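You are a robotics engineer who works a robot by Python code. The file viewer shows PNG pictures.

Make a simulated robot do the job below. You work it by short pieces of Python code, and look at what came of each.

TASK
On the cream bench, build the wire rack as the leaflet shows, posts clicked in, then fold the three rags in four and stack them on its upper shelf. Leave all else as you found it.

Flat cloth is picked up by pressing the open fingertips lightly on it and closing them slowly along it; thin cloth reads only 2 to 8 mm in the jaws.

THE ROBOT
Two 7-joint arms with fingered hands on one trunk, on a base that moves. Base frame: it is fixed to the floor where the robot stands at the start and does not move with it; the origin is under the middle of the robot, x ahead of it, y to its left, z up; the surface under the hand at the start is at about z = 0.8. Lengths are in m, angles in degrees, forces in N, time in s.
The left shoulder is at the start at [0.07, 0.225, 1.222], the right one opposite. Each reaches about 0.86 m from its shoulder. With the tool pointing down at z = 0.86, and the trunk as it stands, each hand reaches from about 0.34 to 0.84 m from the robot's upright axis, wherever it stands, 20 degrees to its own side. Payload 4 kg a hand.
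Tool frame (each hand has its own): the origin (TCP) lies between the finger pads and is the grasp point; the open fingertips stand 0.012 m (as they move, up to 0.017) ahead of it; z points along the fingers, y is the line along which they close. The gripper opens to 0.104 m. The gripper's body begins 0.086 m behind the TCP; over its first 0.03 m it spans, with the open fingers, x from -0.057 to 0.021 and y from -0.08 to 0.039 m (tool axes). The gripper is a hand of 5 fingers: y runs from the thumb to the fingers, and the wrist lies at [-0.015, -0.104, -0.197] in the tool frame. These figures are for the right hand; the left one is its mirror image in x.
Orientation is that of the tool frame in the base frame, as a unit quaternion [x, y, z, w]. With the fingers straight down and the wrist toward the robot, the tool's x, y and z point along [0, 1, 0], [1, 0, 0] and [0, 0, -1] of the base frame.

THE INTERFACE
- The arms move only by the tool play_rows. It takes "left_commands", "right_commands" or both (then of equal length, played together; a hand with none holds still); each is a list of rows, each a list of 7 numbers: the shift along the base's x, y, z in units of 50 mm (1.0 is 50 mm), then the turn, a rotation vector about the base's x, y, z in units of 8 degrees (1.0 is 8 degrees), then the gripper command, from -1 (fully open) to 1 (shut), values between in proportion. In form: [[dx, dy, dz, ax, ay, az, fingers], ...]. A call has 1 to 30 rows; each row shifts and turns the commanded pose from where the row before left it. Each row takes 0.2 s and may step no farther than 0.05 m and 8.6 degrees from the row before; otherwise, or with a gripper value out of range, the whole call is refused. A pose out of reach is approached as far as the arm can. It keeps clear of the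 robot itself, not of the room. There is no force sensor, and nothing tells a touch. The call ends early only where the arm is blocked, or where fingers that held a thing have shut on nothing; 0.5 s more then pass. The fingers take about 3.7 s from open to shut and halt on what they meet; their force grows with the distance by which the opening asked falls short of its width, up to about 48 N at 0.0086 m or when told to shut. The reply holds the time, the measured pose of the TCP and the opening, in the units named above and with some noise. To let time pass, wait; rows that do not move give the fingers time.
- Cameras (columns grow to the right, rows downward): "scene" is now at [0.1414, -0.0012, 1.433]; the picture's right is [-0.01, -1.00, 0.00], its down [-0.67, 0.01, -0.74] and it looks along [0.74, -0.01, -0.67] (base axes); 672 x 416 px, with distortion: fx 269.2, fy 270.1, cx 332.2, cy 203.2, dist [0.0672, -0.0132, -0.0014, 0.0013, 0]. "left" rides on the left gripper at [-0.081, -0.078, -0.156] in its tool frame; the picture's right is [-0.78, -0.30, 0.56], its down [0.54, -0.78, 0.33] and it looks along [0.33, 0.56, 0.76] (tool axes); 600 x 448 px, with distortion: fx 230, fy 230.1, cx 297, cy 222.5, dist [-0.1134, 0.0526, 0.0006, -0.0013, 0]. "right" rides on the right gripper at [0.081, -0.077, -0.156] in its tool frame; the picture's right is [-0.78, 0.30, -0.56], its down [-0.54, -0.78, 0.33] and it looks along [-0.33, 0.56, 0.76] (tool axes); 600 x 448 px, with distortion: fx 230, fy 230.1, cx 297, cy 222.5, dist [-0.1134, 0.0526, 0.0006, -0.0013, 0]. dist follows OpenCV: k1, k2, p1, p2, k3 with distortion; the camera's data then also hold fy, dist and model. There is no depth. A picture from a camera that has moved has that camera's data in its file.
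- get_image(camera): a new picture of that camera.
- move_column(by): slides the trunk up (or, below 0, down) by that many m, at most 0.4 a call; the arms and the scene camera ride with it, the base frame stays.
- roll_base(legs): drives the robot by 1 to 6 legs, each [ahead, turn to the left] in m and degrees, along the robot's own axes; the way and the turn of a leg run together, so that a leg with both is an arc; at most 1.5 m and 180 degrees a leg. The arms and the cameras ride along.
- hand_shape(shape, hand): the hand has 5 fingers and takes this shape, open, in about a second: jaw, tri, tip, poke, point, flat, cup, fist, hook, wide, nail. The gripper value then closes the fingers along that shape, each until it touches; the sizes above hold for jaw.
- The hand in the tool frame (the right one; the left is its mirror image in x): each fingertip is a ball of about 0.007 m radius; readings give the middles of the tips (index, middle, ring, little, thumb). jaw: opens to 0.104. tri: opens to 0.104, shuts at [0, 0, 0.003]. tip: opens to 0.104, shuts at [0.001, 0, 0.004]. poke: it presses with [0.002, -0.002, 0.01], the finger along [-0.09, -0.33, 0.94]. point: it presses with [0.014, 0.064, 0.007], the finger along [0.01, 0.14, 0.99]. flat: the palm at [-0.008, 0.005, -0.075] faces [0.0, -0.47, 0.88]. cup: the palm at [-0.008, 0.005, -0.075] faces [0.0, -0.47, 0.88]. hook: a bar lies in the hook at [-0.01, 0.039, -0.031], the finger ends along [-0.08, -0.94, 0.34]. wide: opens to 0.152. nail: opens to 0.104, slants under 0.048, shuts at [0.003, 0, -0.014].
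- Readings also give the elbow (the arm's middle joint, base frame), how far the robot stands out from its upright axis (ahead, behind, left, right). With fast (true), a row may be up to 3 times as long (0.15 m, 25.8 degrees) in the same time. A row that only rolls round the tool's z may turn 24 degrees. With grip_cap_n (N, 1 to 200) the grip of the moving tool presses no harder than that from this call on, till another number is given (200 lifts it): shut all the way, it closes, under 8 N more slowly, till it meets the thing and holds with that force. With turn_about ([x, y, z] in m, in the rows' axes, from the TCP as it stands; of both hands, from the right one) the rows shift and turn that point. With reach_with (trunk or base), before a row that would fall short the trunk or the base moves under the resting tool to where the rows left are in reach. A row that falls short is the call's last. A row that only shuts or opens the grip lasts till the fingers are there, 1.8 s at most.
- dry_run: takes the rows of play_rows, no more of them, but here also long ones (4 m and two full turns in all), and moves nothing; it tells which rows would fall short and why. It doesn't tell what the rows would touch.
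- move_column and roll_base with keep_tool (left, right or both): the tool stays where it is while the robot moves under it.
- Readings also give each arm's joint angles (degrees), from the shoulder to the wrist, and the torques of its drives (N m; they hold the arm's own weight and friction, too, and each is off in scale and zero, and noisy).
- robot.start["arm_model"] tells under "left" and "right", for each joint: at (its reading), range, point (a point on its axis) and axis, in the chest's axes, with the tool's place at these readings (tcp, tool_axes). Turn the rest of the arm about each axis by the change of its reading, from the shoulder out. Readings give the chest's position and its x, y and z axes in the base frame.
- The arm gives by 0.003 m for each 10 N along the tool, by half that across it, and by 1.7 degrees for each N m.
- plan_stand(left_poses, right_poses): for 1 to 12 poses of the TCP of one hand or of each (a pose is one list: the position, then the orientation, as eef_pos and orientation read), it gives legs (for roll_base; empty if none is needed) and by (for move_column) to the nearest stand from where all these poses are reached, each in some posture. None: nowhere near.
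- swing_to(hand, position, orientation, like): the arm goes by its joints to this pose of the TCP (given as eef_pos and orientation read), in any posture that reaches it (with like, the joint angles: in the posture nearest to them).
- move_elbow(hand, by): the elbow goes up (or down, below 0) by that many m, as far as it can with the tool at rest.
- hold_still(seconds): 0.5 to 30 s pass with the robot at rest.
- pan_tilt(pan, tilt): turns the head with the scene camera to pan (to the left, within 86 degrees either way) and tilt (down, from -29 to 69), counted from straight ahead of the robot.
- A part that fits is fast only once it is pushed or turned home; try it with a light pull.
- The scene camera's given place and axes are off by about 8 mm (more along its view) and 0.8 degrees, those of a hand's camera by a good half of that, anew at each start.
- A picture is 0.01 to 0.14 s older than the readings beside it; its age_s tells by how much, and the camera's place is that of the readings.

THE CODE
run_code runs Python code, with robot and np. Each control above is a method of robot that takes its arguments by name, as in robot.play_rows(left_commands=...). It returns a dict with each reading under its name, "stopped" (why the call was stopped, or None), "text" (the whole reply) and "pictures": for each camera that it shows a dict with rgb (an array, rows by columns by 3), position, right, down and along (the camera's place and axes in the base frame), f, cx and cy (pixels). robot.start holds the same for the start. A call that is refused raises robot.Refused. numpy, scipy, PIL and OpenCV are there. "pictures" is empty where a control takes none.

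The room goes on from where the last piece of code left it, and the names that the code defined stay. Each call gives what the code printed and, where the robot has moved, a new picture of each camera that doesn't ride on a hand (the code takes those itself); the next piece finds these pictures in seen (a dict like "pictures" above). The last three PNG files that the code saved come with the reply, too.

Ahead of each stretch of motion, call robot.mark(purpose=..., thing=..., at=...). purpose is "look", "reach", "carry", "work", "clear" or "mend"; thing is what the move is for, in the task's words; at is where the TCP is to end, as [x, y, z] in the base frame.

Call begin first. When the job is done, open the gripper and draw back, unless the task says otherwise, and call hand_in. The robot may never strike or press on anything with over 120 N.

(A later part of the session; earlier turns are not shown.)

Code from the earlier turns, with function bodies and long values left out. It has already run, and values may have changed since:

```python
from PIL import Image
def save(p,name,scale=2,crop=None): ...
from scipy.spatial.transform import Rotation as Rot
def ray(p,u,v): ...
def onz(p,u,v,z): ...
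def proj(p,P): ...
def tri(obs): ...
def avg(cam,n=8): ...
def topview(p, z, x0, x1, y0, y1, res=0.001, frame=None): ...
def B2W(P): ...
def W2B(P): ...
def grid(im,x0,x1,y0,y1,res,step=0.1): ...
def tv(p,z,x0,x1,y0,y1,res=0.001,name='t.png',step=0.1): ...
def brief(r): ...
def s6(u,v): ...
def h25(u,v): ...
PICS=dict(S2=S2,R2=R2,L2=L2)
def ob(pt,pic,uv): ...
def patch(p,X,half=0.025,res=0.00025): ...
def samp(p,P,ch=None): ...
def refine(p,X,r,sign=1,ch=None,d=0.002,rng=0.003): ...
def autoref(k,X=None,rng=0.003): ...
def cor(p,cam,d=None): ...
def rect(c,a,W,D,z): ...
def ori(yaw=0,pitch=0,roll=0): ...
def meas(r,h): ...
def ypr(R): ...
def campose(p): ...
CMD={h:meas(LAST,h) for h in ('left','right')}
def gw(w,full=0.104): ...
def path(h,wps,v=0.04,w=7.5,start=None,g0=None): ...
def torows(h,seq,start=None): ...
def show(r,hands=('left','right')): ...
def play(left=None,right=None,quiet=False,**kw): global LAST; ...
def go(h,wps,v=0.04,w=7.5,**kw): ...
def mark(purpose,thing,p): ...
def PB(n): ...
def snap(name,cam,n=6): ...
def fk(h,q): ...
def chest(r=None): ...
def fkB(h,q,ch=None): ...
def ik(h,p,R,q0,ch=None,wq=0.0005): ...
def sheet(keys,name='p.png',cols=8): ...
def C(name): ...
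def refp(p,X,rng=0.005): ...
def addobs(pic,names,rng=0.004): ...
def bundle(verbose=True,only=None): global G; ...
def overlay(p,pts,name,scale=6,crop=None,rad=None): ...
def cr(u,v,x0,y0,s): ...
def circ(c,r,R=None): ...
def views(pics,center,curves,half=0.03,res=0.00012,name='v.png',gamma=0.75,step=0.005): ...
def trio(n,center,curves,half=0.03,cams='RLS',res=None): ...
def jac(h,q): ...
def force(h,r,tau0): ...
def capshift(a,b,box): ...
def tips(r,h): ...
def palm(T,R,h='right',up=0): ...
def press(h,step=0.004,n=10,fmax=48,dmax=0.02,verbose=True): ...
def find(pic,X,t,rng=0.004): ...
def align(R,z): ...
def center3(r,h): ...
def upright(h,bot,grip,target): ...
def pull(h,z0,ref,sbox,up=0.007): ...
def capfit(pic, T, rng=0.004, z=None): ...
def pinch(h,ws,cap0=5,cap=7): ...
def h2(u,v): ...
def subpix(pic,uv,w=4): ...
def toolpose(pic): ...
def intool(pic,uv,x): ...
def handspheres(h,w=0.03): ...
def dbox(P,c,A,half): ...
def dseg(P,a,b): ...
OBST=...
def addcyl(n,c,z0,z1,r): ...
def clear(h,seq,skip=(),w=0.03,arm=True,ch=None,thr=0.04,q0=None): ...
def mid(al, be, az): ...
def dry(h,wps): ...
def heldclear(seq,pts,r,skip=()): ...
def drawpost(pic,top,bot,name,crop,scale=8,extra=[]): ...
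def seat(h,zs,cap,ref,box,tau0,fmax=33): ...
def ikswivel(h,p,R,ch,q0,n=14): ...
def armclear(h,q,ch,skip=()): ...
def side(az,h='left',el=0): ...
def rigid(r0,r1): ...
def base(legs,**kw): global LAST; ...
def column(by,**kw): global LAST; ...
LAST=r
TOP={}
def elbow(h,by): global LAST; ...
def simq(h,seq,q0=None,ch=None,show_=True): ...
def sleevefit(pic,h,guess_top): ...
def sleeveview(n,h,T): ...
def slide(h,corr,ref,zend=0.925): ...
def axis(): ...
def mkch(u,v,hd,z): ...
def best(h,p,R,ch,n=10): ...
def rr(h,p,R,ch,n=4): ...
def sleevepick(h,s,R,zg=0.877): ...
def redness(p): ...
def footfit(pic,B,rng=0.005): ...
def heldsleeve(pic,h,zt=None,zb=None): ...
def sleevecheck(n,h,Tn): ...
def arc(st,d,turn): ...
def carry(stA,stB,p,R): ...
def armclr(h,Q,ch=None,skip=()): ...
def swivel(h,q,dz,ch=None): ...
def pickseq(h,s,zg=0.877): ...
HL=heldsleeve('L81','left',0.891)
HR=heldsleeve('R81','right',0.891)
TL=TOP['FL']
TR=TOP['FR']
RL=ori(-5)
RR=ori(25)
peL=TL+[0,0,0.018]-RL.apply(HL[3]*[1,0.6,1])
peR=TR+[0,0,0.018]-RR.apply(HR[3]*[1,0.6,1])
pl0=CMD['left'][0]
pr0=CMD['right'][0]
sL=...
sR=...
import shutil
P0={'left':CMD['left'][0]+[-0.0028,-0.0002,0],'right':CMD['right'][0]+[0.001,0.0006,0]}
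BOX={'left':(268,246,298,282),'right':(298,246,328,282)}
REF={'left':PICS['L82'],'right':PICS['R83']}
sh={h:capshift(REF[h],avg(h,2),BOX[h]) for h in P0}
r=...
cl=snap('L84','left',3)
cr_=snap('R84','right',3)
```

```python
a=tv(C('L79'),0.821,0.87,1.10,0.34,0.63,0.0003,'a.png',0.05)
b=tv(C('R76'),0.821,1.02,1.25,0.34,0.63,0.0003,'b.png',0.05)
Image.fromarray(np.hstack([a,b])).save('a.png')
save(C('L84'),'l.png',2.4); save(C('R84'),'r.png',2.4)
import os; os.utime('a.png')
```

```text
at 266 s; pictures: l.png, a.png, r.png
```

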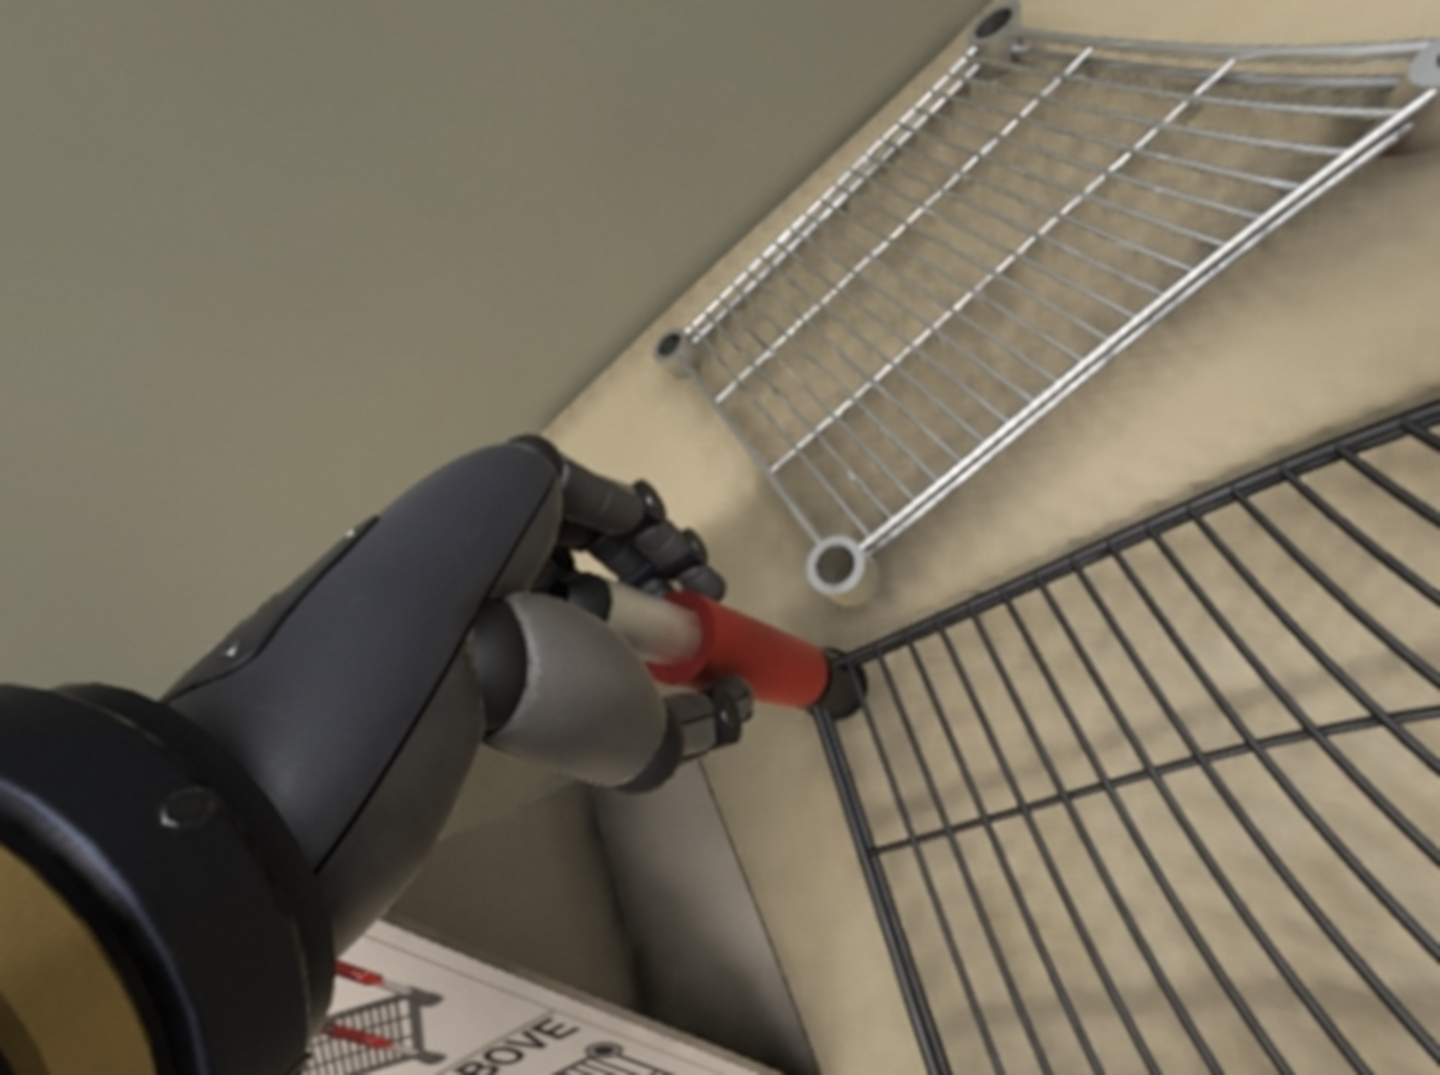

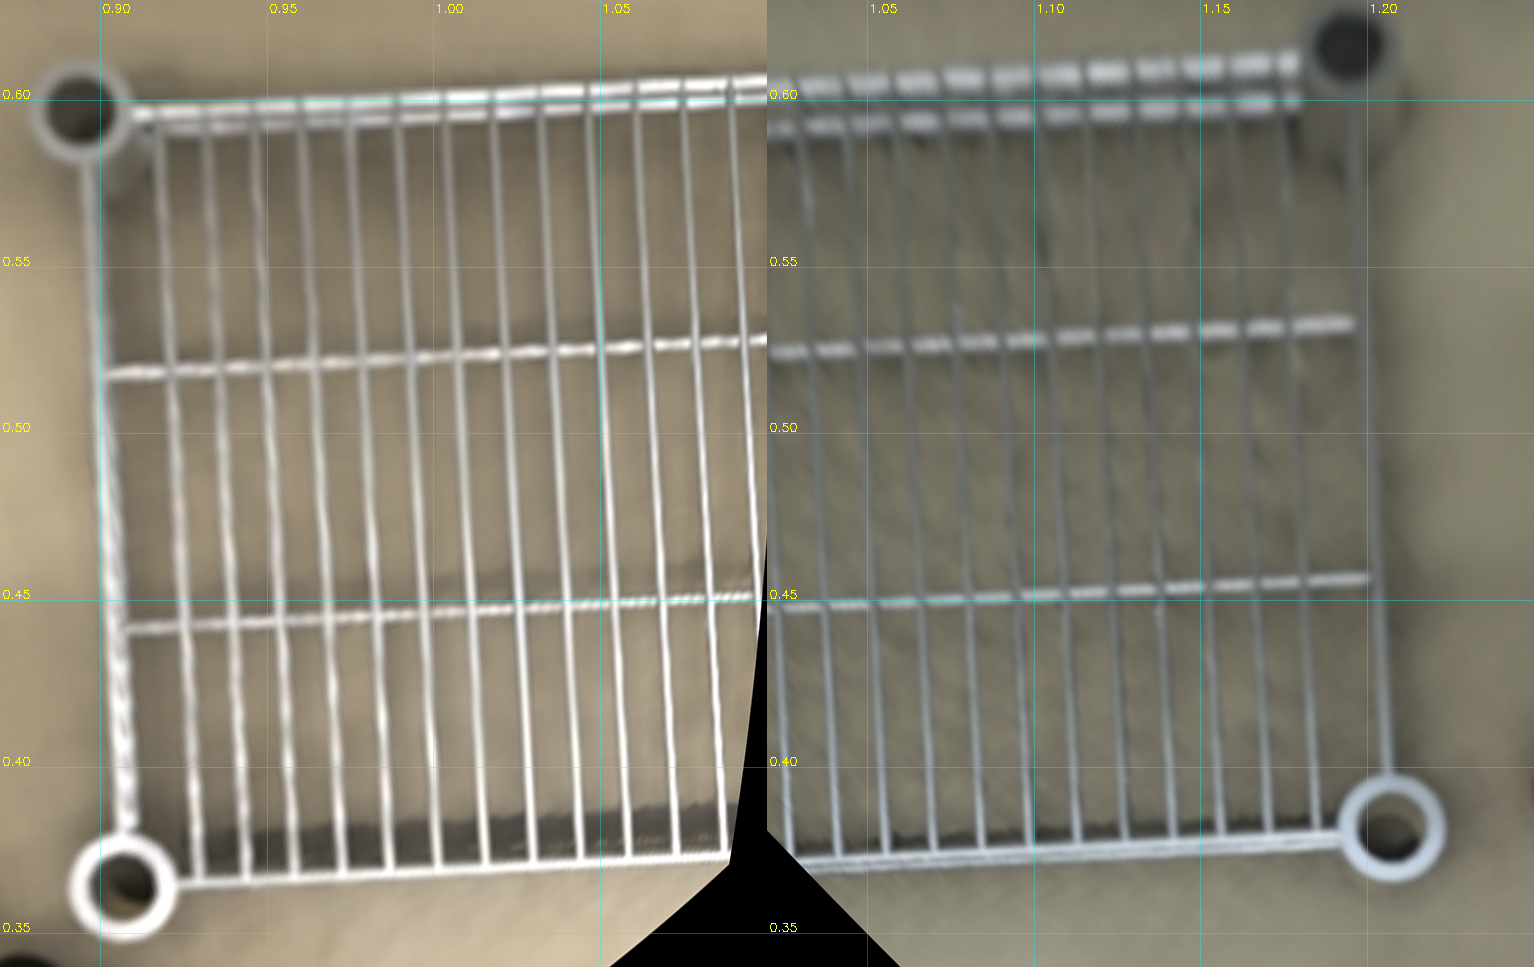

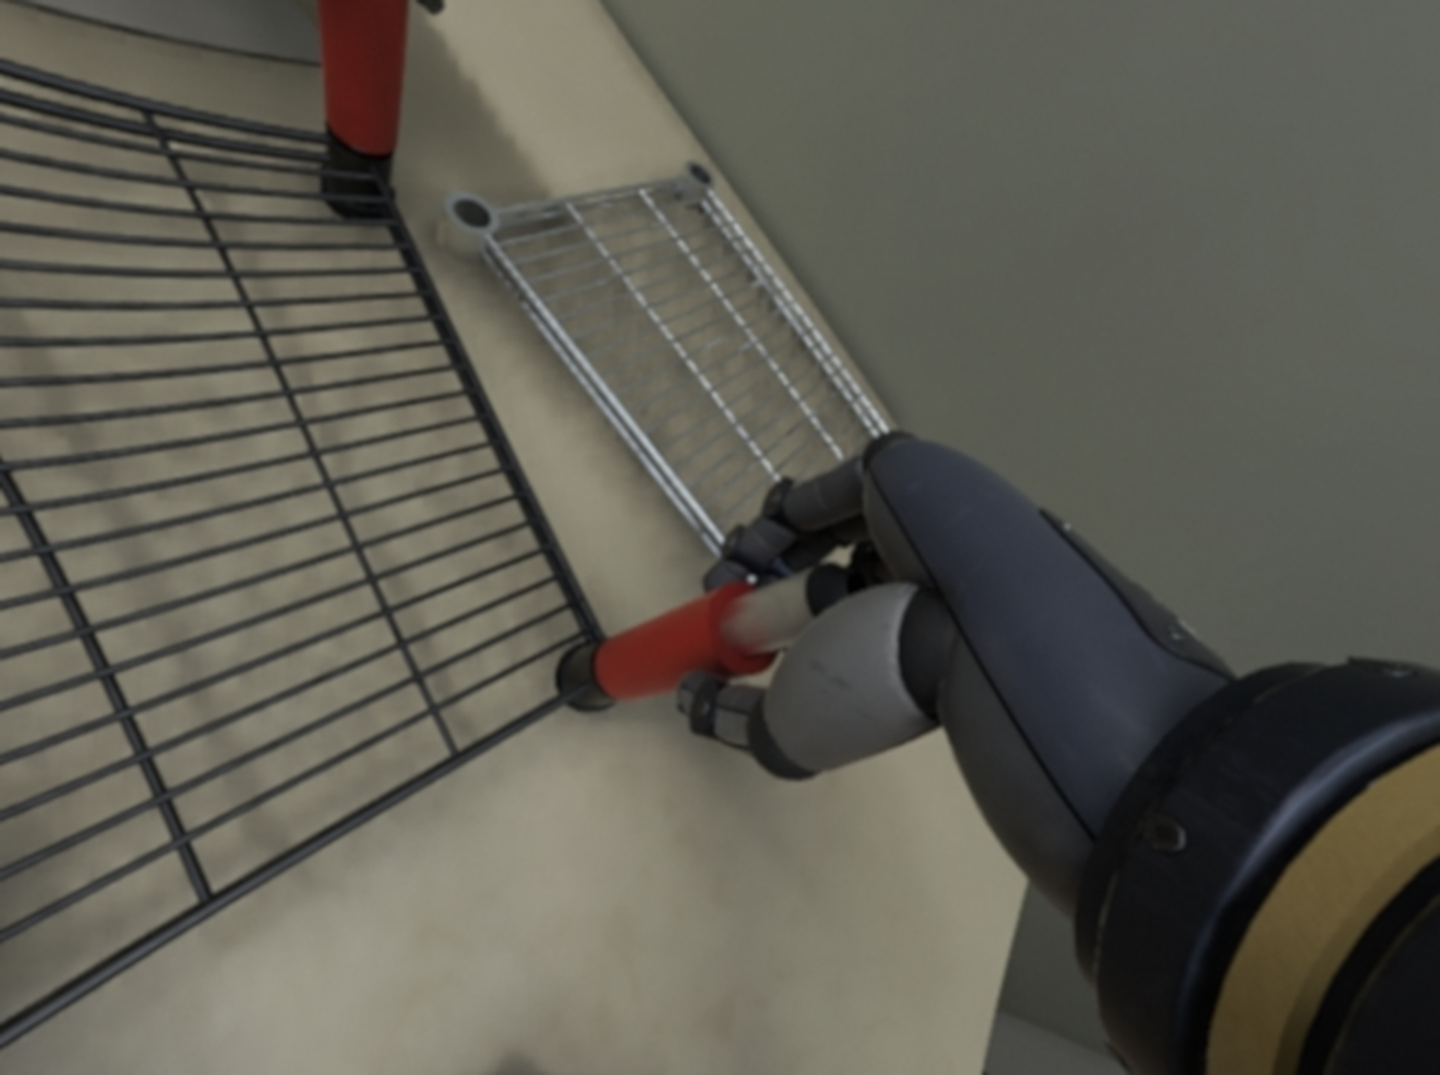

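```python
addcyl('s1',TOP['FL'],0.84,0.935,0.015); addcyl('s3',TOP['FR'],0.84,0.935,0.015)
SC=np.array([1.0508,0.4885,0.8145]); SY=np.degrees(0.053)
RC=np.mean([TOP[k] for k in TOP],0); RY=np.degrees(-0.177)
PIT,TILT=-15,6
def shelfpose(h,c,yaw,out=0.0,dv=0.0,rx=0,ry=0):
    # c: centre of shelf at mid height of the rim
    Q=Rot.from_euler('z',yaw,degrees=True)*Rot.from_euler('xy',[rx,ry],degrees=True); sg=-1 if h=='left' else 1
    R=Q*Rot.from_euler('x',TILT,degrees=True)*ori(-90*sg,PIT)
    return np.array(c)+Q.apply([sg*(0.15+out),dv,0.0058]),R
def tipsB(h,p,R,w):
    sg=-1 if h=='left' else 1; o=w/2
    return p+R.apply(np.array([[0.006*sg,o+0.007,0.004],[-0.011*sg,o+0.007,0.004],[-0.027*sg,o+0.008,0],[0,-o-0.008,0.003]]))
for h in ('left','right'):
    p,R=shelfpose(h,SC,SY); print(h,p,ypr(R)); print(Rot.from_euler('z',-SY,degrees=True).apply(tipsB(h,p,R,0.0)-SC).round(4))
st=(*axis(),LAST['chest position'][2]); print(st)
for z in (1.272,1.22,1.18):
    ch=mkch(*st[:3],z); print(z,[best(h,*shelfpose(h,SC,SY),ch,5) for h in ('left','right')])
for z in (1.27,1.40):
    ch=mkch(*st[:3],z)
    for zz in (1.015,0.949): print('place',z,zz,[best(h,*shelfpose(h,[*RC[:2],zz],RY),ch,8) for h in ('left','right')])
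```

```text
left [0.901  0.4806 0.8203] [ 91.4323 -14.9159  -6.21  ]
[[-0.1557  0.0066  0.0008]
 [-0.1557 -0.0103 -0.001 ]
 [-0.1577 -0.0266  0.0009]
 [-0.1415  0.0001  0.005 ]]
right [1.2006 0.4964 0.8203] [-85.359  -14.9159   6.21  ]
[[ 0.1557  0.0066  0.0008]
 [ 0.1557 -0.0103 -0.001 ]
 [ 0.1577 -0.0266  0.0009]
 [ 0.1415  0.0001  0.005 ]]
(np.float64(1.0904762476407104), np.float64(-0.18522282076309013), np.float64(-2.0999999999999943), 1.2728)
1.272 [(array([ 56.,  14., -59.,  46.,  30., -88., 125.]), 27, array([0.82, 0.17, 1.1 ]), ('postFL', 0.03)), None]
1.22 [(array([ 57.,  16., -56.,  55.,  30., -97., 124.]), 18, array([0.81, 0.17, 1.05]), ('postFL', 0.009)), (array([ 66.,  -5., -66.,  29.,  34., -86., 120.]), 18, array([1.29, 0.18, 1.09]), ('postFR', 0.058))]
1.18 [(array([  58.,   18.,  -53.,   60.,   30., -102.,  124.]), 13, array([0.8 , 0.18, 1.02]), ('postFL', -0.005)), (array([ 67.,  -2., -62.,  38.,  32., -94., 120.]), 21, array([1.3 , 0.19, 1.06]), ('postFR', 0.05))]
place 1.27 1.015 [(array([-44., 139.,  28., 137.,  81., -67., 167.]), 5, array([0.67, 0.09, 1.44]), ('leaflet', 0.21)), None]
place 1.27 0.949 [(array([  61.,   61.,  -81.,  134.,   54., -105.,  154.]), 10, array([0.6 , 0.06, 1.19]), ('postNL', 0.143)), None]
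place 1.4 1.015 [(array([ 52.,  59., -83., 129.,  44., -99., 153.]), 15, array([0.61, 0.05, 1.29]), ('leaflet', 0.21)), None]
place 1.4 0.949 [(array([ 39.,  55., -78., 120.,  34., -94., 151.]), 21, array([0.62, 0.04, 1.24]), ('postNL', 0.151)), (array([  -8.,  -16.,  -33.,  108.,  -43., -115.,  116.]), 0, array([ 1.22, -0.14,  1.09]), ('postNR', 0.102))]
at 266 s; pictures: none, as the robot has not moved
```

```python
def pre(h,z,out=0.0): 
    p,R=shelfpose(h,[*SC[:2],z],SY,out); return p,R
W={}
for h in ('left','right'):
    p0,R0=CMD[h]; p1,R1=pre(h,1.02)
    W[h]=[dict(g=gw(0.05),n=2,gnow=True),dict(p=p0+[0,0,0.02],n=1),dict(p=p0+[0,0,0.10],n=3),dict(p=p1,R=R1,g=gw(0.02),n=15)]
S={h:path(h,W[h]) for h in W}
Qs={}
for h in W: Qs[h]=simq(h,S[h]); armclr(h,Qs[h]); clear(h,S[h],w=0.04,arm=False)
def handgap(sl,sr,w=0.03):
    A,B=handspheres('left',w),handspheres('right',w); out=[]
    for (p,R,g),(p2,R2,g2) in zip(sl,sr):
        a=p+R.apply(A[:,:3]); b=p2+R2.apply(B[:,:3]); out.append((np.linalg.norm(a[:,None]-b[None],axis=2)-A[:,3][:,None]-B[:,3][None]).min())
    return np.round(out,3)
print(handgap(S['left'],S['right']))
for stB in [(*st[:3],1.22),(st[0],st[1],3,1.25),(st[0],st[1],3,1.22)]:
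    print(stB); ch=mkch(*stB)
    for h in W:
        s0=carry(st,stB,*S[h][-1][:2]); p1,R1=pre(h,0.86); s=path(h,[dict(p=p1,R=R1),dict(p=pre(h,0.8145)[0])],start=s0)
        Q=simq(h,s,Qs[h][-1],ch); armclr(h,Q,ch)
```

```text
q end [  67.   19.  -51.   66.   33. -115.  122.] max step 8.0 min margin 0.0 joint 6 err 0.0 elbow [0.79 0.19 1.16]
arm clearance {}
clearance (m,row,sphere of 84): {'leaflet': (0.0361, 0, 63), 'postFL': (0.0099, 0, 0), 's1': (0.0039, 0, 0)} q end 
q end [  67.   -6.  -33.   47.    5. -111.  108.] max step 11.0 min margin 0.0 joint 6 err 0.0 elbow [1.28 0.19 1.16]
arm clearance {}
clearance (m,row,sphere of 84): {'postFR': (0.0105, 0, 9), 's3': (0.0047, 1, 0)} q end 
[0.144 0.144 0.144 0.144 0.144 0.144 0.127 0.113 0.101 0.091 0.084 0.079
 0.078 0.079 0.084 0.092 0.104 0.113 0.107 0.103 0.101]
(np.float64(1.0904762476407104), np.float64(-0.18522282076309013), np.float64(-2.0999999999999943), 1.22)
q end [ 56.  16. -55.  55.  29. -97. 124.] max step 4.0 min margin 4.0 joint 6 err 0.0 elbow [0.81 0.17 1.05]
arm clearance {'leaflet': (0.032, 4), 'postFL': (0.007, 5), 'postNL': (0.035, 5), 's1': (0.055, 5)}
q end [ 60. -10. -35.  29.   3. -89. 112.] max step 5.0 min margin 8.0 joint 6 err 0.0 elbow [1.27 0.17 1.07]
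arm clearance {'postFR': (0.036, 5)}
(np.float64(1.0904762476407104), np.float64(-0.18522282076309013), 3, 1.25)
q end [ 59.   5. -58.  40.  27. -88. 121.] max step 7.0 min margin 4.0 joint 6 err 0.0 elbow [0.84 0.16 1.09]
arm clearance {'leaflet': (0.046, 2), 'postFL': (0.027, 6), 'postNL': (0.059, 6)}
q end [ 54.  -2. -34.  38.   3. -90. 114.] max step 5.0 min margin 6.0 joint 6 err 0.0 elbow [1.28 0.17 1.07]
arm clearance {'postFR': (0.038, 6)}
(np.float64(1.0904762476407104), np.float64(-0.18522282076309013), 3, 1.22)
q end [ 60.   8. -57.  46.  28. -93. 122.] max step 5.0 min margin 3.0 joint 6 err 0.0 elbow [0.82 0.16 1.06]
arm clearance {'leaflet': (0.033, 2), 'postNL': (0.041, 6), 'postFL': (0.015, 6)}
q end [ 54.  -1. -34.  44.   3. -96. 113.] max step 4.0 min margin 5.0 joint 6 err 0.0 elbow [1.28 0.17 1.04]
arm clearance {'postFR': (0.029, 6)}
at 266 s; pictures: none, as the robot has not moved
```

```python
TILT=7
for stB in [(st[0],st[1],3,1.2728),(st[0],st[1],4,1.2728)]:
    print(stB); ch=mkch(*stB); S={}
    for h in W:
        p0,R0=CMD[h]; pB,RB_=pre(h,0.935); pB=pB+[0,-0.015,0]; p1,R1=carry(stB,st,pB,RB_)
        Rm=Rot.from_rotvec((R1*R0.inv()).as_rotvec()*0.45)*R0
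        W[h]=[dict(g=gw(0.05),n=2,gnow=True),dict(p=p0+[0,0,0.02],n=1),dict(p=p0+[0,0,0.095],n=3),dict(p=[p0[0]*0.4+p1[0]*0.6,p1[1]-0.03,1.01],R=Rm,n=7),dict(p=p1,R=R1,g=gw(0.02),n=9)]
        S[h]=path(h,W[h]); Qs[h]=simq(h,S[h]); armclr(h,Qs[h]); clear(h,S[h][5:],w=0.04,arm=False)
        p2,R2=pre(h,0.86); s=path(h,[dict(p=p2,R=R2),dict(p=pre(h,0.8145)[0])],start=(pB,RB_))
        Q=simq(h,s,Qs[h][-1],ch); armclr(h,Q,ch)
    print(handgap(S['left'],S['right']).min(),len(S['left']),len(S['right']))
```

```text
(np.float64(1.0904762476407104), np.float64(-0.18522282076309013), 3, 1.2728)
q end [  55.    6.  -39.   60.   12. -108.  115.] max step 6.0 min margin 7.0 joint 6 err 0.0 elbow [0.86 0.17 1.1 ]
arm clearance {}
clearance (m,row,sphere of 84): {'postFL': (0.0185, 1, 68)} q end 
q end [ 54.   1. -41.  36.   9. -86. 116.] max step 9.0 min margin 13.0 joint 6 err 0.0 elbow [0.86 0.15 1.09]
arm clearance {'postNL': (0.054, 1), 'postFL': (0.032, 4)}
q end [  53.    2.  -32.   60.    3. -109.  111.] max step 6.0 min margin 6.0 joint 6 err 0.0 elbow [1.33 0.15 1.09]
arm clearance {}
clearance (m,row,sphere of 84): {'postFR': (0.0203, 1, 68)} q end 
q end [ 53.  -3. -34.  34.   2. -86. 115.] max step 9.0 min margin 13.0 joint 6 err 0.0 elbow [1.27 0.17 1.09]
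arm clearance {'postFR': (0.044, 4)}
0.077 22 23
(np.float64(1.0904762476407104), np.float64(-0.18522282076309013), 4, 1.2728)
q end [  56.    5.  -39.   59.   11. -107.  115.] max step 6.0 min margin 7.0 joint 6 err 0.0 elbow [0.86 0.17 1.1 ]
arm clearance {}
clearance (m,row,sphere of 84): {'postFL': (0.0186, 1, 68)} q end 
q end [ 55.  -1. -41.  34.   9. -85. 116.] max step 9.0 min margin 14.0 joint 6 err 0.0 elbow [0.87 0.15 1.09]
arm clearance {'postNL': (0.056, 1), 'postFL': (0.035, 4)}
q end [  52.    3.  -31.   62.    3. -109.  111.] max step 6.0 min margin 6.0 joint 6 err 0.0 elbow [1.34 0.15 1.08]
arm clearance {}
clearance (m,row,sphere of 84): {'postFR': (0.0207, 1, 68)} q end 
q end [ 52.  -2. -33.  37.   1. -87. 115.] max step 9.0 min margin 12.0 joint 6 err 0.0 elbow [1.27 0.17 1.08]
arm clearance {'postFR': (0.042, 4)}
0.077 22 23
at 266 s; pictures: none, as the robot has not moved
```

```python
stB=(st[0],st[1],3,1.2728); S={}
for h in W:
    p0,R0=CMD[h]; pB,RB_=pre(h,0.935); pB=pB+[0,-0.015,0]; p1,R1=carry(stB,st,pB,RB_)
    Rm=Rot.from_rotvec((R1*R0.inv()).as_rotvec()*0.45)*R0
    S[h]=path(h,[dict(g=gw(0.05),n=2,gnow=True),dict(p=p0+[0,0,0.02],n=1),dict(p=p0+[0,0,0.095],n=3),dict(p=[p0[0]*0.4+p1[0]*0.6,p1[1]-0.03,1.01],R=Rm,n=7),dict(p=p1,R=R1,g=gw(0.02),n=9)])
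mark('clear','sleeve',S['left'][5][0])
play(**{h:S[h][:6] for h in S},quiet=True)
mark('reach','upper shelf',pre('left',0.8145)[0])
r=play(**{h:S[h][6:] for h in S})
if not r['stopped']: base([[0,5.1]])
p=snap('S85','scene',5); pl=snap('L85','left',3); pr=snap('R85','right',3); save(pl,'l.png',2); save(pr,'r.png',2)
for k in TOP: print(k,(capfit('S85',TOP[k])-TOP[k]).round(4))
```

```text
t 272.3 stopped None
  left p [0.9614 0.4797 0.9404] err mm [ 1.8 -0.1 -0.4] ypr [ 86.1 -15.3  -7.3] w 0.0236 q [57.2, 8.6, -45.1, 60.7, 19.0, -107.0, 118.9]
  right p [1.258  0.4681 0.9402] err mm [-1.4 -1.  -0.6] ypr [-90.4 -14.9   7.1] w 0.0224 q [58.5, 8.8, -48.4, 60.2, 21.8, -106.9, 121.3]
t 273.6 stopped None
left B [0.9008 0.4655 0.9401] w 0.022 q [57.2, 8.6, -45.1, 60.7, 19.0, -107.0, 118.8] elb [0.8105 0.1541 1.106 ]
right B [1.1976 0.4797 0.9406] w 0.0209 q [58.3, 9.0, -48.2, 60.8, 22.0, -107.0, 121.1] elb [1.332  0.1867 1.111 ]
base [ 1.0936 -0.1849] hd 3.3000000000000043 chest z 1.2718
FL [-0.0002  0.0002  0.    ]
NL [-0.0018  0.0009  0.    ]
FR [-0.0005 -0.0007  0.    ]
NR [-0.0011 -0.0004  0.    ]
at 274 s; pictures: scene, l.png, r.png
```

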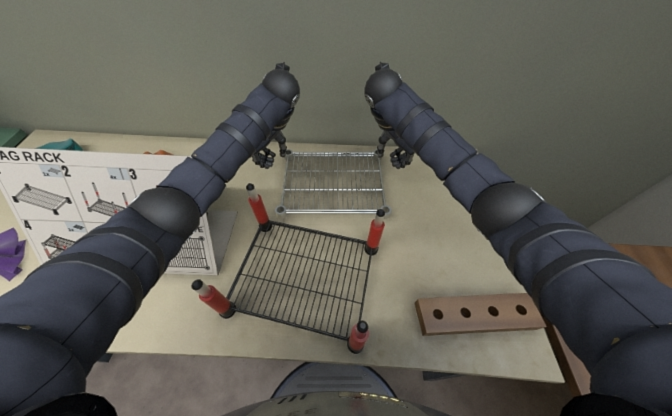

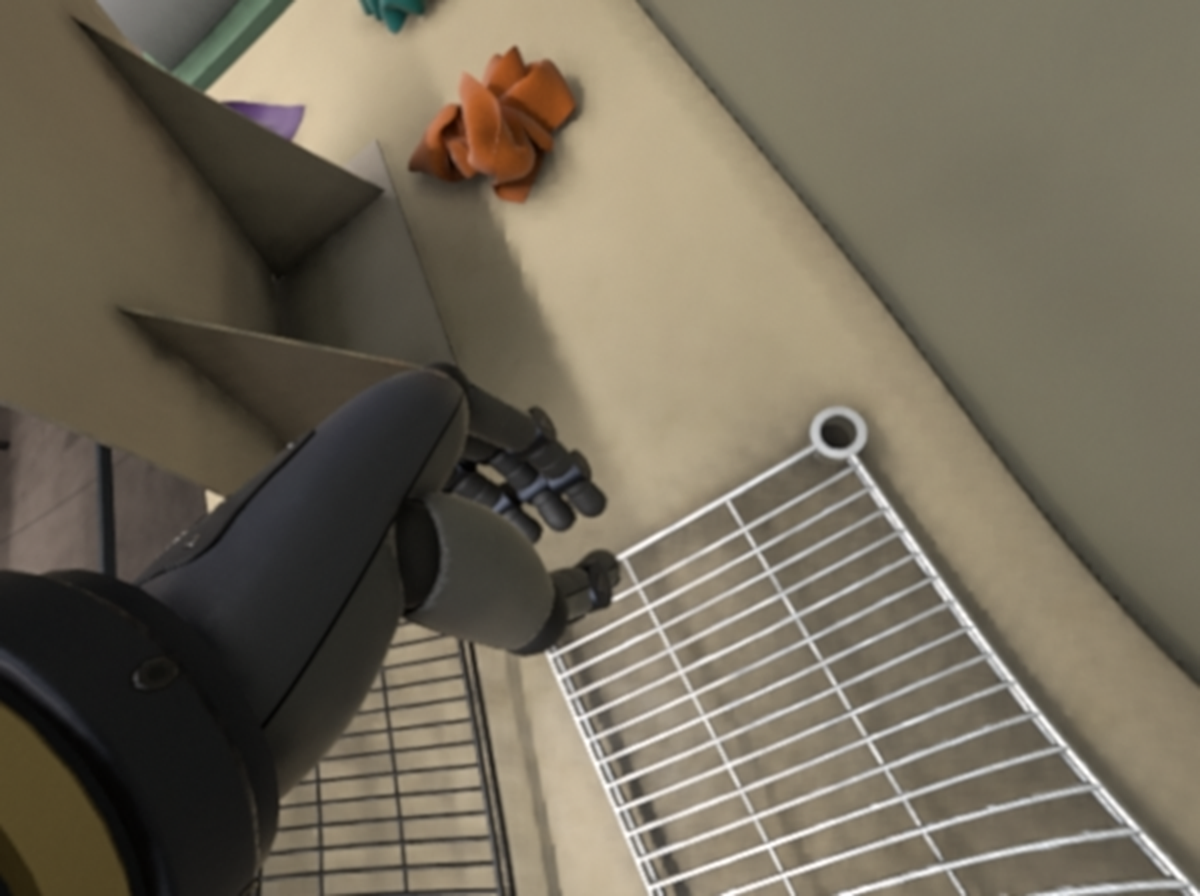

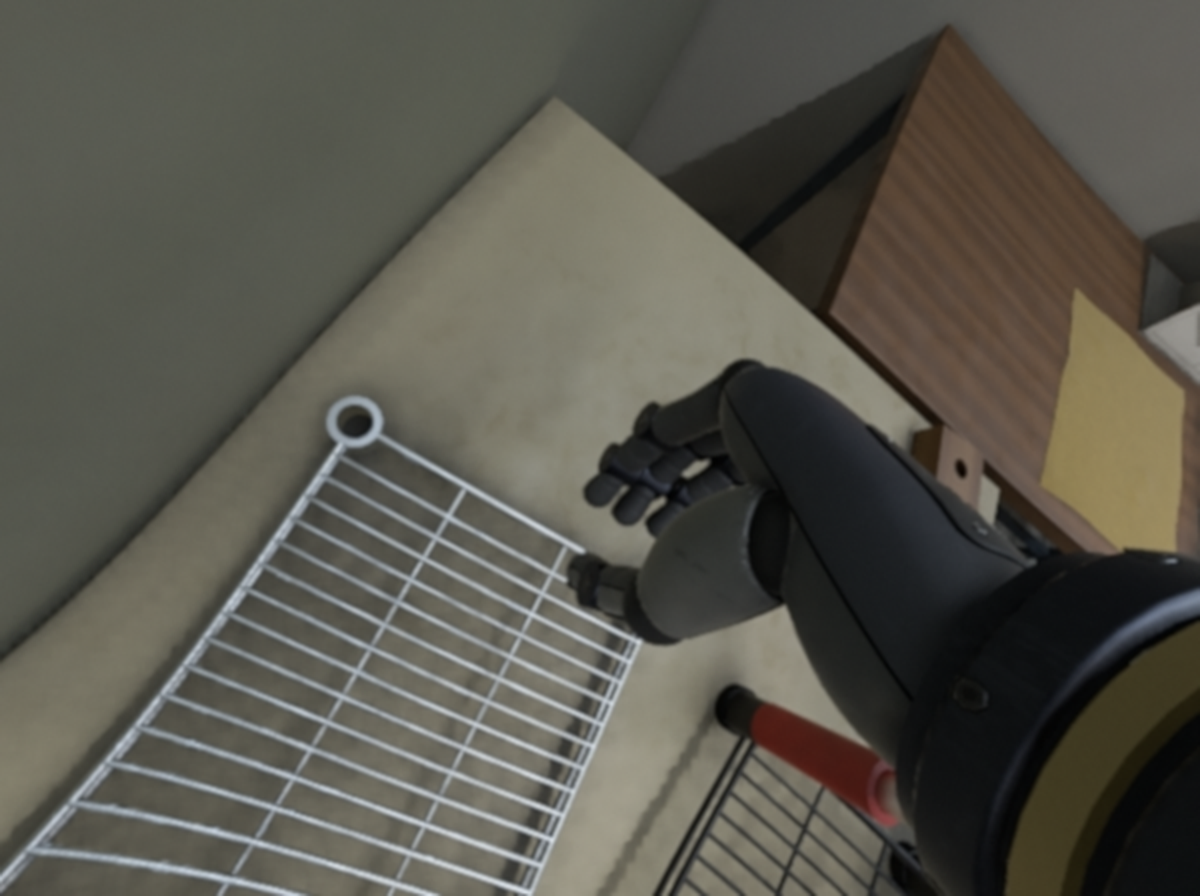

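```python
def shelfwires(c,yaw):
    Q=Rot.from_euler('z',yaw,degrees=True); L=[]
    for x,z in ((0.15,0.0065),(-0.15,0.0065),(0.1283,0.008),(-0.1283,0.008)): L.append(np.array(c)+Q.apply(np.linspace([x,-0.1,z],[x,0.1,z],41)))
    for y in (0.038,-0.038): L.append(np.array(c)+Q.apply(np.linspace([-0.15,y,0.0055],[0.15,y,0.0055],61)))
    return np.vstack(L)
S={h:path(h,[dict(p=pre(h,0.87,0.0054)[0],R=pre(h,0.87)[1],g=gw(0.016),n=3),dict(p=pre(h,0.845,0.0054)[0],n=2)]) for h in CMD}
r=play(**S)
def rimview(n,c,yaw):
    T=[]
    for h in ('left','right'):
        P=h[0].upper()+str(n); snap(P,h,3); t,R=meas(LAST,h); tp=t+R.apply(np.array(LAST[h+'_fingertips'])); sg=-1 if h=='left' else 1
        loc=Rot.from_euler('z',-yaw,degrees=True).apply(tp-c); loc[:,0]=loc[:,0]*sg-0.15; print(h,'tips rel rim (out,along,up) mm',(loc[[0,1,2,4]]*1e3).round(1).tolist())
        m=np.array(c)+Rot.from_euler('z',yaw,degrees=True).apply([0.145*sg,0.02,0.0065])
        views([P],m,[(shelfwires(c,yaw),(0,255,0)),(tp[[0,1,4]],(255,0,0))],half=0.06,res=0.00018,name='v.png'); T.append(np.array(Image.open('v.png')))
    Image.fromarray(np.hstack(T)).save('v.png')
rimview(86,SC,SY)
```

```text
t 275.1 stopped None
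  left p [0.8963 0.4802 0.8503] err mm [ 0.7 -0.1 -0.5] ypr [ 91.2 -14.7  -7.2] w 0.0179 q [55.6, 3.5, -46.3, 42.2, 15.6, -90.9, 117.7]
  right p [1.2064 0.4967 0.8505] err mm [ 0.4 -0.  -0.3] ypr [-85.  -15.1   7.2] w 0.016 q [56.2, 4.3, -49.1, 42.7, 18.7, -90.8, 119.2]
left tips rel rim (out,along,up) mm [[17.1, 6.4, 29.2], [19.4, -10.7, 26.2], [20.6, -27.6, 28.8], [-11.5, -0.0, 36.6]]
right tips rel rim (out,along,up) mm [[18.0, 6.6, 29.3], [19.7, -9.6, 26.7], [21.1, -26.2, 28.3], [-10.3, -1.0, 37.4]]
at 275 s; pictures: scene, v.png
```

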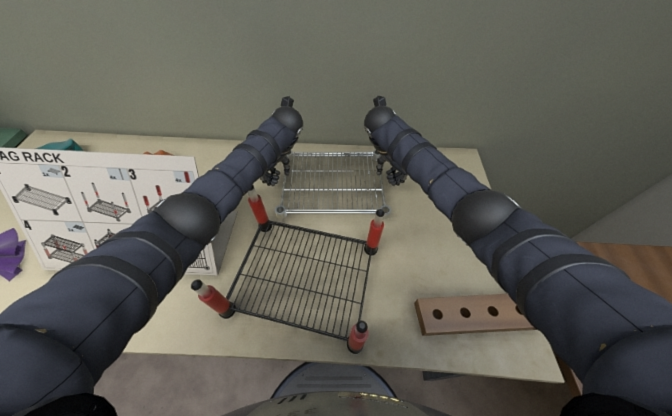

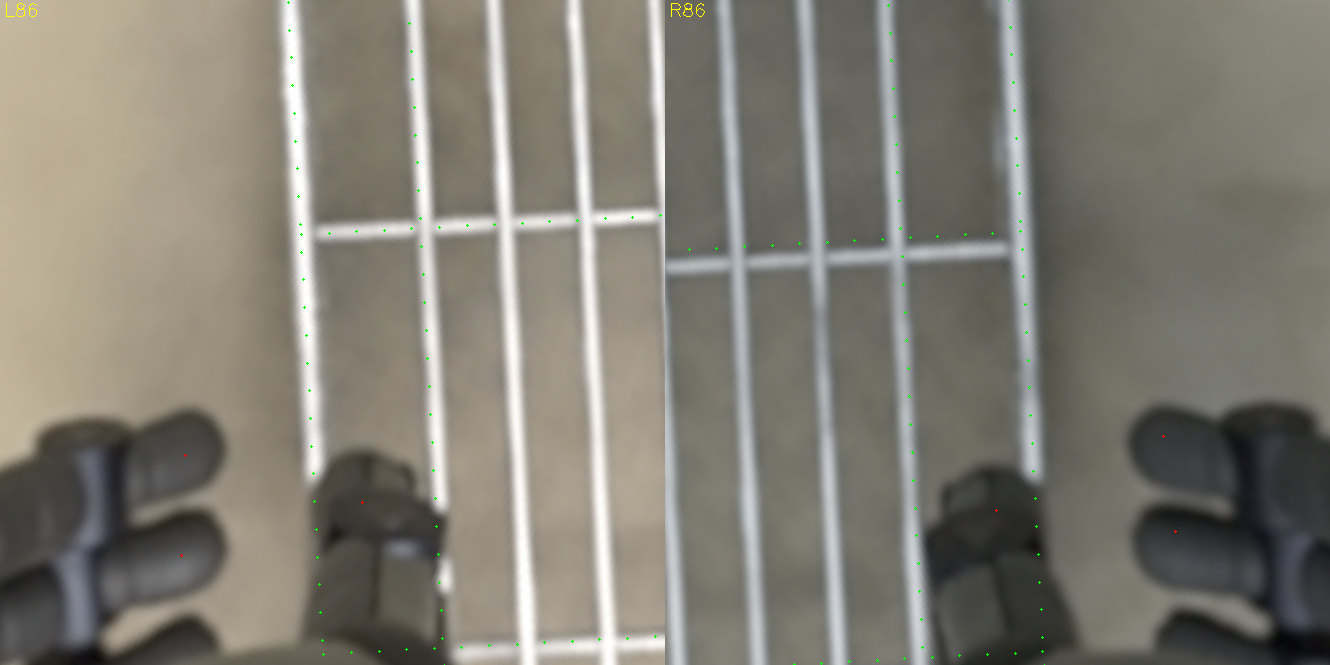

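```python
S={h:path(h,[dict(p=pre(h,0.827,0.0056)[0],n=1),dict(p=pre(h,0.8148,0.0056)[0],n=2)]) for h in CMD}
r=play(**S); print([tips(r,h) for h in CMD])
ok=not r['stopped'] and all(abs(meas(r,h)[0][2]-CMD[h][0][2])<0.0015 for h in CMD)
TAU={h:np.array(r[h+'_joint torques']) for h in CMD}
if ok:
    S={h:path(h,[dict(p=pre(h,0.8148,0.0035)[0],g=1,gnow=True),dict(p=pre(h,0.8148,-0.0005)[0],n=2),dict(n=2)]) for h in CMD}
    r=play(**S,grip_cap_n=12)
rimview(87,SC,SY)
```

```text
t 276.2 stopped None
  left p [0.8959 0.4802 0.8305] err mm [ 0.5 -0.1  9.9] ypr [ 91.  -15.2  -7.8] w 0.0186 q [55.5, 1.8, -46.2, 36.4, 14.8, -85.7, 117.5]
  right p [1.207  0.4969 0.8304] err mm [0.8 0.1 9.8] ypr [-84.7 -15.5   7.9] w 0.0171 q [56.0, 2.5, -48.9, 36.9, 17.9, -85.6, 118.7]
[[[-5.5, 15.4, 3.5], [11.6, 16.3, 4.2], [-1.3, -16.0, 3.1]], [[5.8, 13.7, 4.0], [-10.6, 15.5, 4.1], [-0.8, -15.9, 2.8]]]
left tips rel rim (out,along,up) mm [[19.0, 6.3, 9.3], [19.7, -10.5, 6.2], [20.9, -27.5, 8.6], [-11.2, 1.0, 17.4]]
right tips rel rim (out,along,up) mm [[18.5, 6.9, 9.2], [20.3, -9.3, 6.4], [21.7, -25.9, 7.8], [-9.6, -1.0, 17.4]]
at 276 s; pictures: scene, v.png
```

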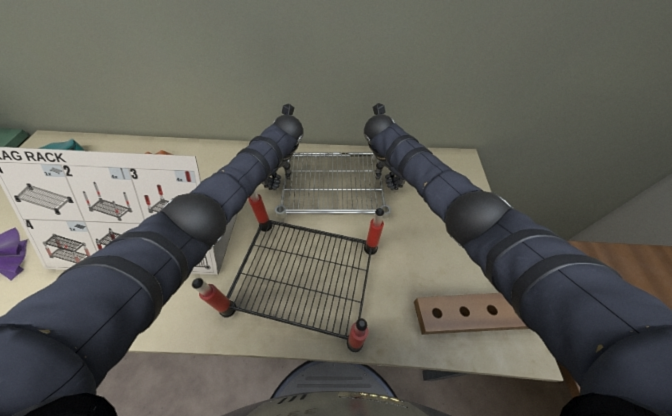

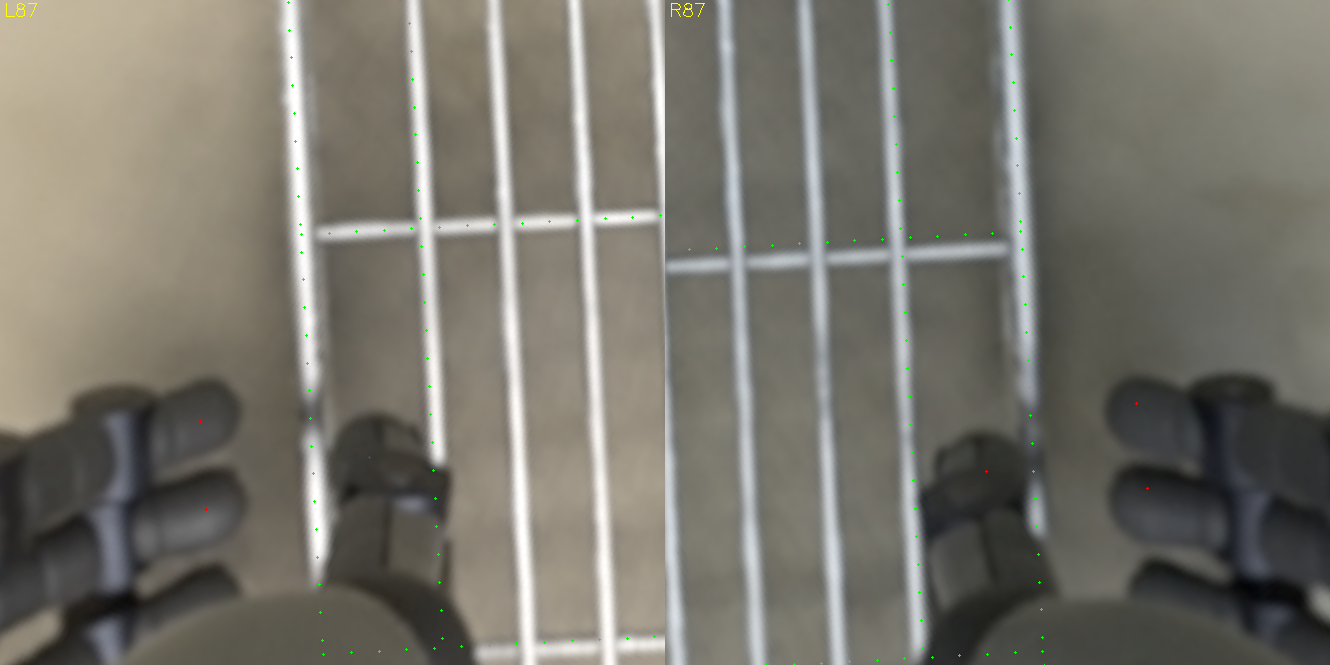

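```python
PIT=-25; WO=0.03
def clamp(h,c,yaw,out,up=0.0,dv=0.009,rx=0,ry=0):
    # pose that puts the mean of index and middle tip centres 'out' outside the rim plane
    Q=Rot.from_euler('z',yaw,degrees=True)*Rot.from_euler('xy',[rx,ry],degrees=True); sg=-1 if h=='left' else 1
    R=Q*Rot.from_euler('x',TILT,degrees=True)*ori(-90*sg-2.0*sg*0,PIT)
    f=np.array([-0.0025*sg,WO/2+0.007,0.004])
    return np.array(c)+Q.apply([sg*(0.15+out),dv,up])-R.apply(f),R
for h in CMD:
    p,R=clamp(h,SC,SY,0.009,-0.001); print(h,p,(Rot.from_euler('z',-SY,degrees=True).apply(tipsB(h,p,R,WO)-SC)*1e3).round(1).tolist())
S={}
for h in CMD:
    p0=CMD[h][0]; p1,R1=clamp(h,SC,SY,0.019,0.008); p2,_=clamp(h,SC,SY,0.014,-0.0005)
    S[h]=path(h,[dict(p=p0+[0,0,0.013],n=1),dict(p=p1,R=R1,g=gw(WO),n=3),dict(p=p2,n=2)])
    Q=simq(h,S[h]); armclr(h,Q)
```

```text
left [0.9097 0.4909 0.8266] [[-159.0, 17.4, 0.0], [-159.0, 0.6, -2.0], [-161.6, -15.7, -0.8], [-118.6, 9.1, 19.1]]
right [1.1908 0.5058 0.8266] [[159.0, 17.4, 0.0], [159.0, 0.6, -2.0], [161.6, -15.7, -0.8], [118.6, 9.1, 19.1]]
q end [ 57.   2. -41.  32.  21. -80. 112.] max step 2.0 min margin 24.0 joint 2 err 0.0 elbow [0.85 0.15 1.1 ]
arm clearance {'postFL': (0.036, 6), 'leaflet': (0.05, 4)}
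q end [ 57.   3. -44.  33.  24. -80. 113.] max step 2.0 min margin 25.0 joint 2 err 0.0 elbow [1.3  0.18 1.11]
arm clearance {}
at 276 s; pictures: none, as the robot has not moved
```

```python
def clamp(h,c,yaw,out,up=0.0,dv=0.0,rx=0,ry=0):
    # pose that puts the middle fingertip centre 'out' outside the rim plane
    Q=Rot.from_euler('z',yaw,degrees=True)*Rot.from_euler('xy',[rx,ry],degrees=True); sg=-1 if h=='left' else 1
    R=Q*Rot.from_euler('x',TILT,degrees=True)*ori(-94*sg,PIT)
    f=np.array([-0.011*sg,WO/2+0.007,0.004])
    return np.array(c)+Q.apply([sg*(0.15+out),dv,up])-R.apply(f),R
S={}
for h in CMD:
    p0=CMD[h][0]; p1,R1=clamp(h,SC,SY,0.019,0.007); p2,_=clamp(h,SC,SY,0.014,-0.0015)
    S[h]=path(h,[dict(p=p0+[0,0,0.013],n=1),dict(p=p1,R=R1,g=gw(WO),n=3),dict(p=p2,n=2)])
mark('mend','upper shelf',S['left'][-1][0])
r=play(**S,grip_cap_n=40); TAU={h:np.array(r[h+'_joint torques']) for h in CMD}; E0={h:meas(r,h)[0]-CMD[h][0] for h in CMD}
rimview(88,SC,SY)
```

```text
t 277.9 stopped None
  left p [0.9051 0.4911 0.8277] err mm [ 1.2 -0.2  0.4] ypr [ 93.5 -25.2  -8. ] w 0.0289 q [55.3, 2.7, -40.1, 35.7, 19.9, -82.2, 115.9]
  right p [1.1974 0.5071 0.8277] err mm [0.8 0.2 0.4] ypr [-87.5 -25.2   7.7] w 0.0304 q [56.1, 3.1, -43.0, 35.1, 22.8, -82.0, 116.9]
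left tips rel rim (out,along,up) mm [[14.3, 16.9, 1.2], [13.4, -0.6, -0.8], [13.1, -17.7, 0.2], [-26.4, 10.6, 20.3]]
right tips rel rim (out,along,up) mm [[16.5, 17.3, 0.9], [15.3, 0.5, -0.7], [15.4, -16.8, 0.6], [-24.6, 10.8, 20.6]]
at 278 s; pictures: scene, v.png
```

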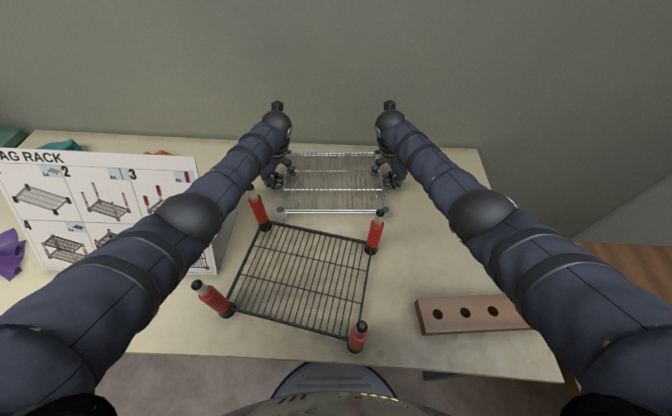

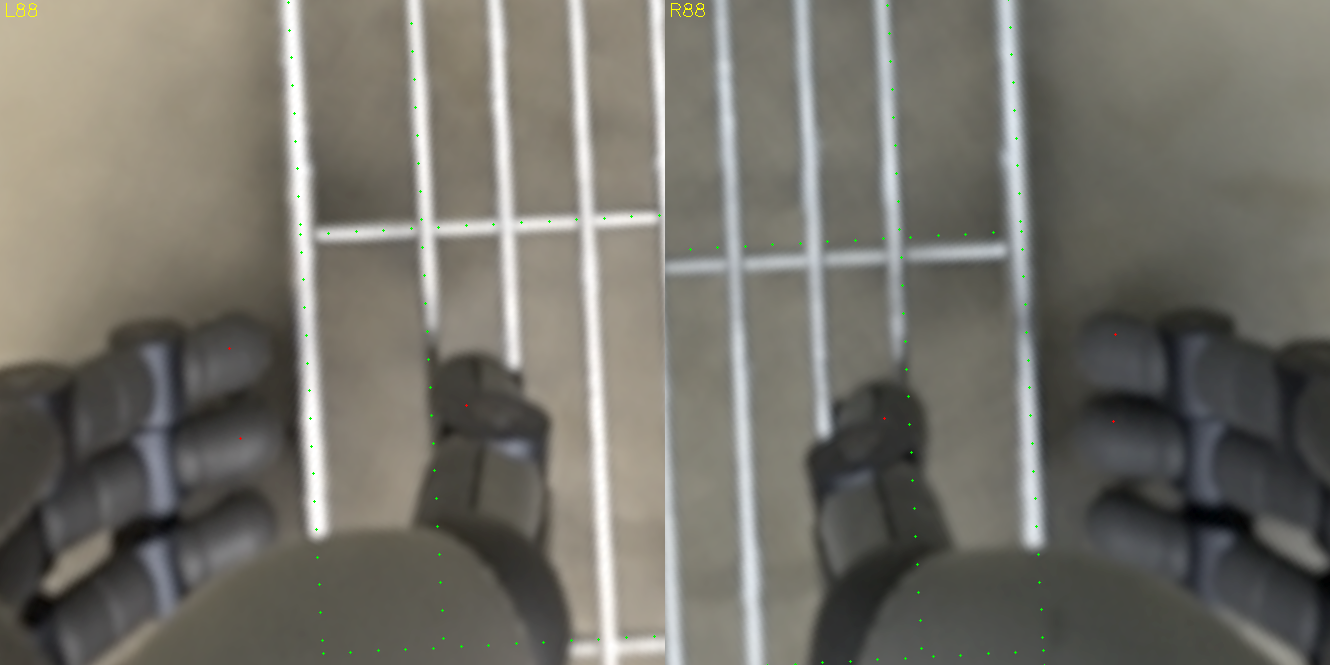

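```python
OUT={'left':0.0046,'right':0.0025}
S={h:path(h,[dict(p=clamp(h,SC,SY,OUT[h],-0.0015)[0],n=4)]) for h in CMD}
mark('reach','upper shelf',S['left'][-1][0])
r=play(**S)
print([force(h,r,TAU[h]).round(1) for h in CMD],[tips(r,h) for h in CMD])
rimview(89,SC,SY)
```

```text
t 279.2 stopped None
  left p [0.9115 0.4919 0.828 ] err mm [-1.7  0.1  0.7] ypr [ 93.5 -24.8  -8. ] w 0.0308 q [55.9, 1.6, -40.3, 34.3, 19.4, -81.9, 116.3]
  right p [1.1889 0.5063 0.8274] err mm [3.8 0.1 0.1] ypr [-87.5 -24.9   7.7] w 0.0319 q [56.5, 1.8, -43.2, 33.8, 22.2, -81.8, 117.5]
[array([-4.9, -0.2,  1.3]), array([ 4.1, -1. ,  0.2])] [[[-5.9, 22.9, 4.3], [10.3, 24.4, 3.5], [0.3, -22.7, 2.8]], [[6.2, 23.2, 3.6], [-10.9, 23.7, 4.1], [-0.5, -23.0, 2.6]]]
left tips rel rim (out,along,up) mm [[8.3, 17.1, 0.8], [8.9, 0.9, -1.2], [8.6, -17.1, -0.6], [-32.9, 11.1, 20.5]]
right tips rel rim (out,along,up) mm [[8.8, 16.9, 0.6], [7.9, 0.1, -2.1], [8.1, -16.5, 0.2], [-33.1, 10.6, 20.2]]
at 279 s; pictures: scene, v.png
```

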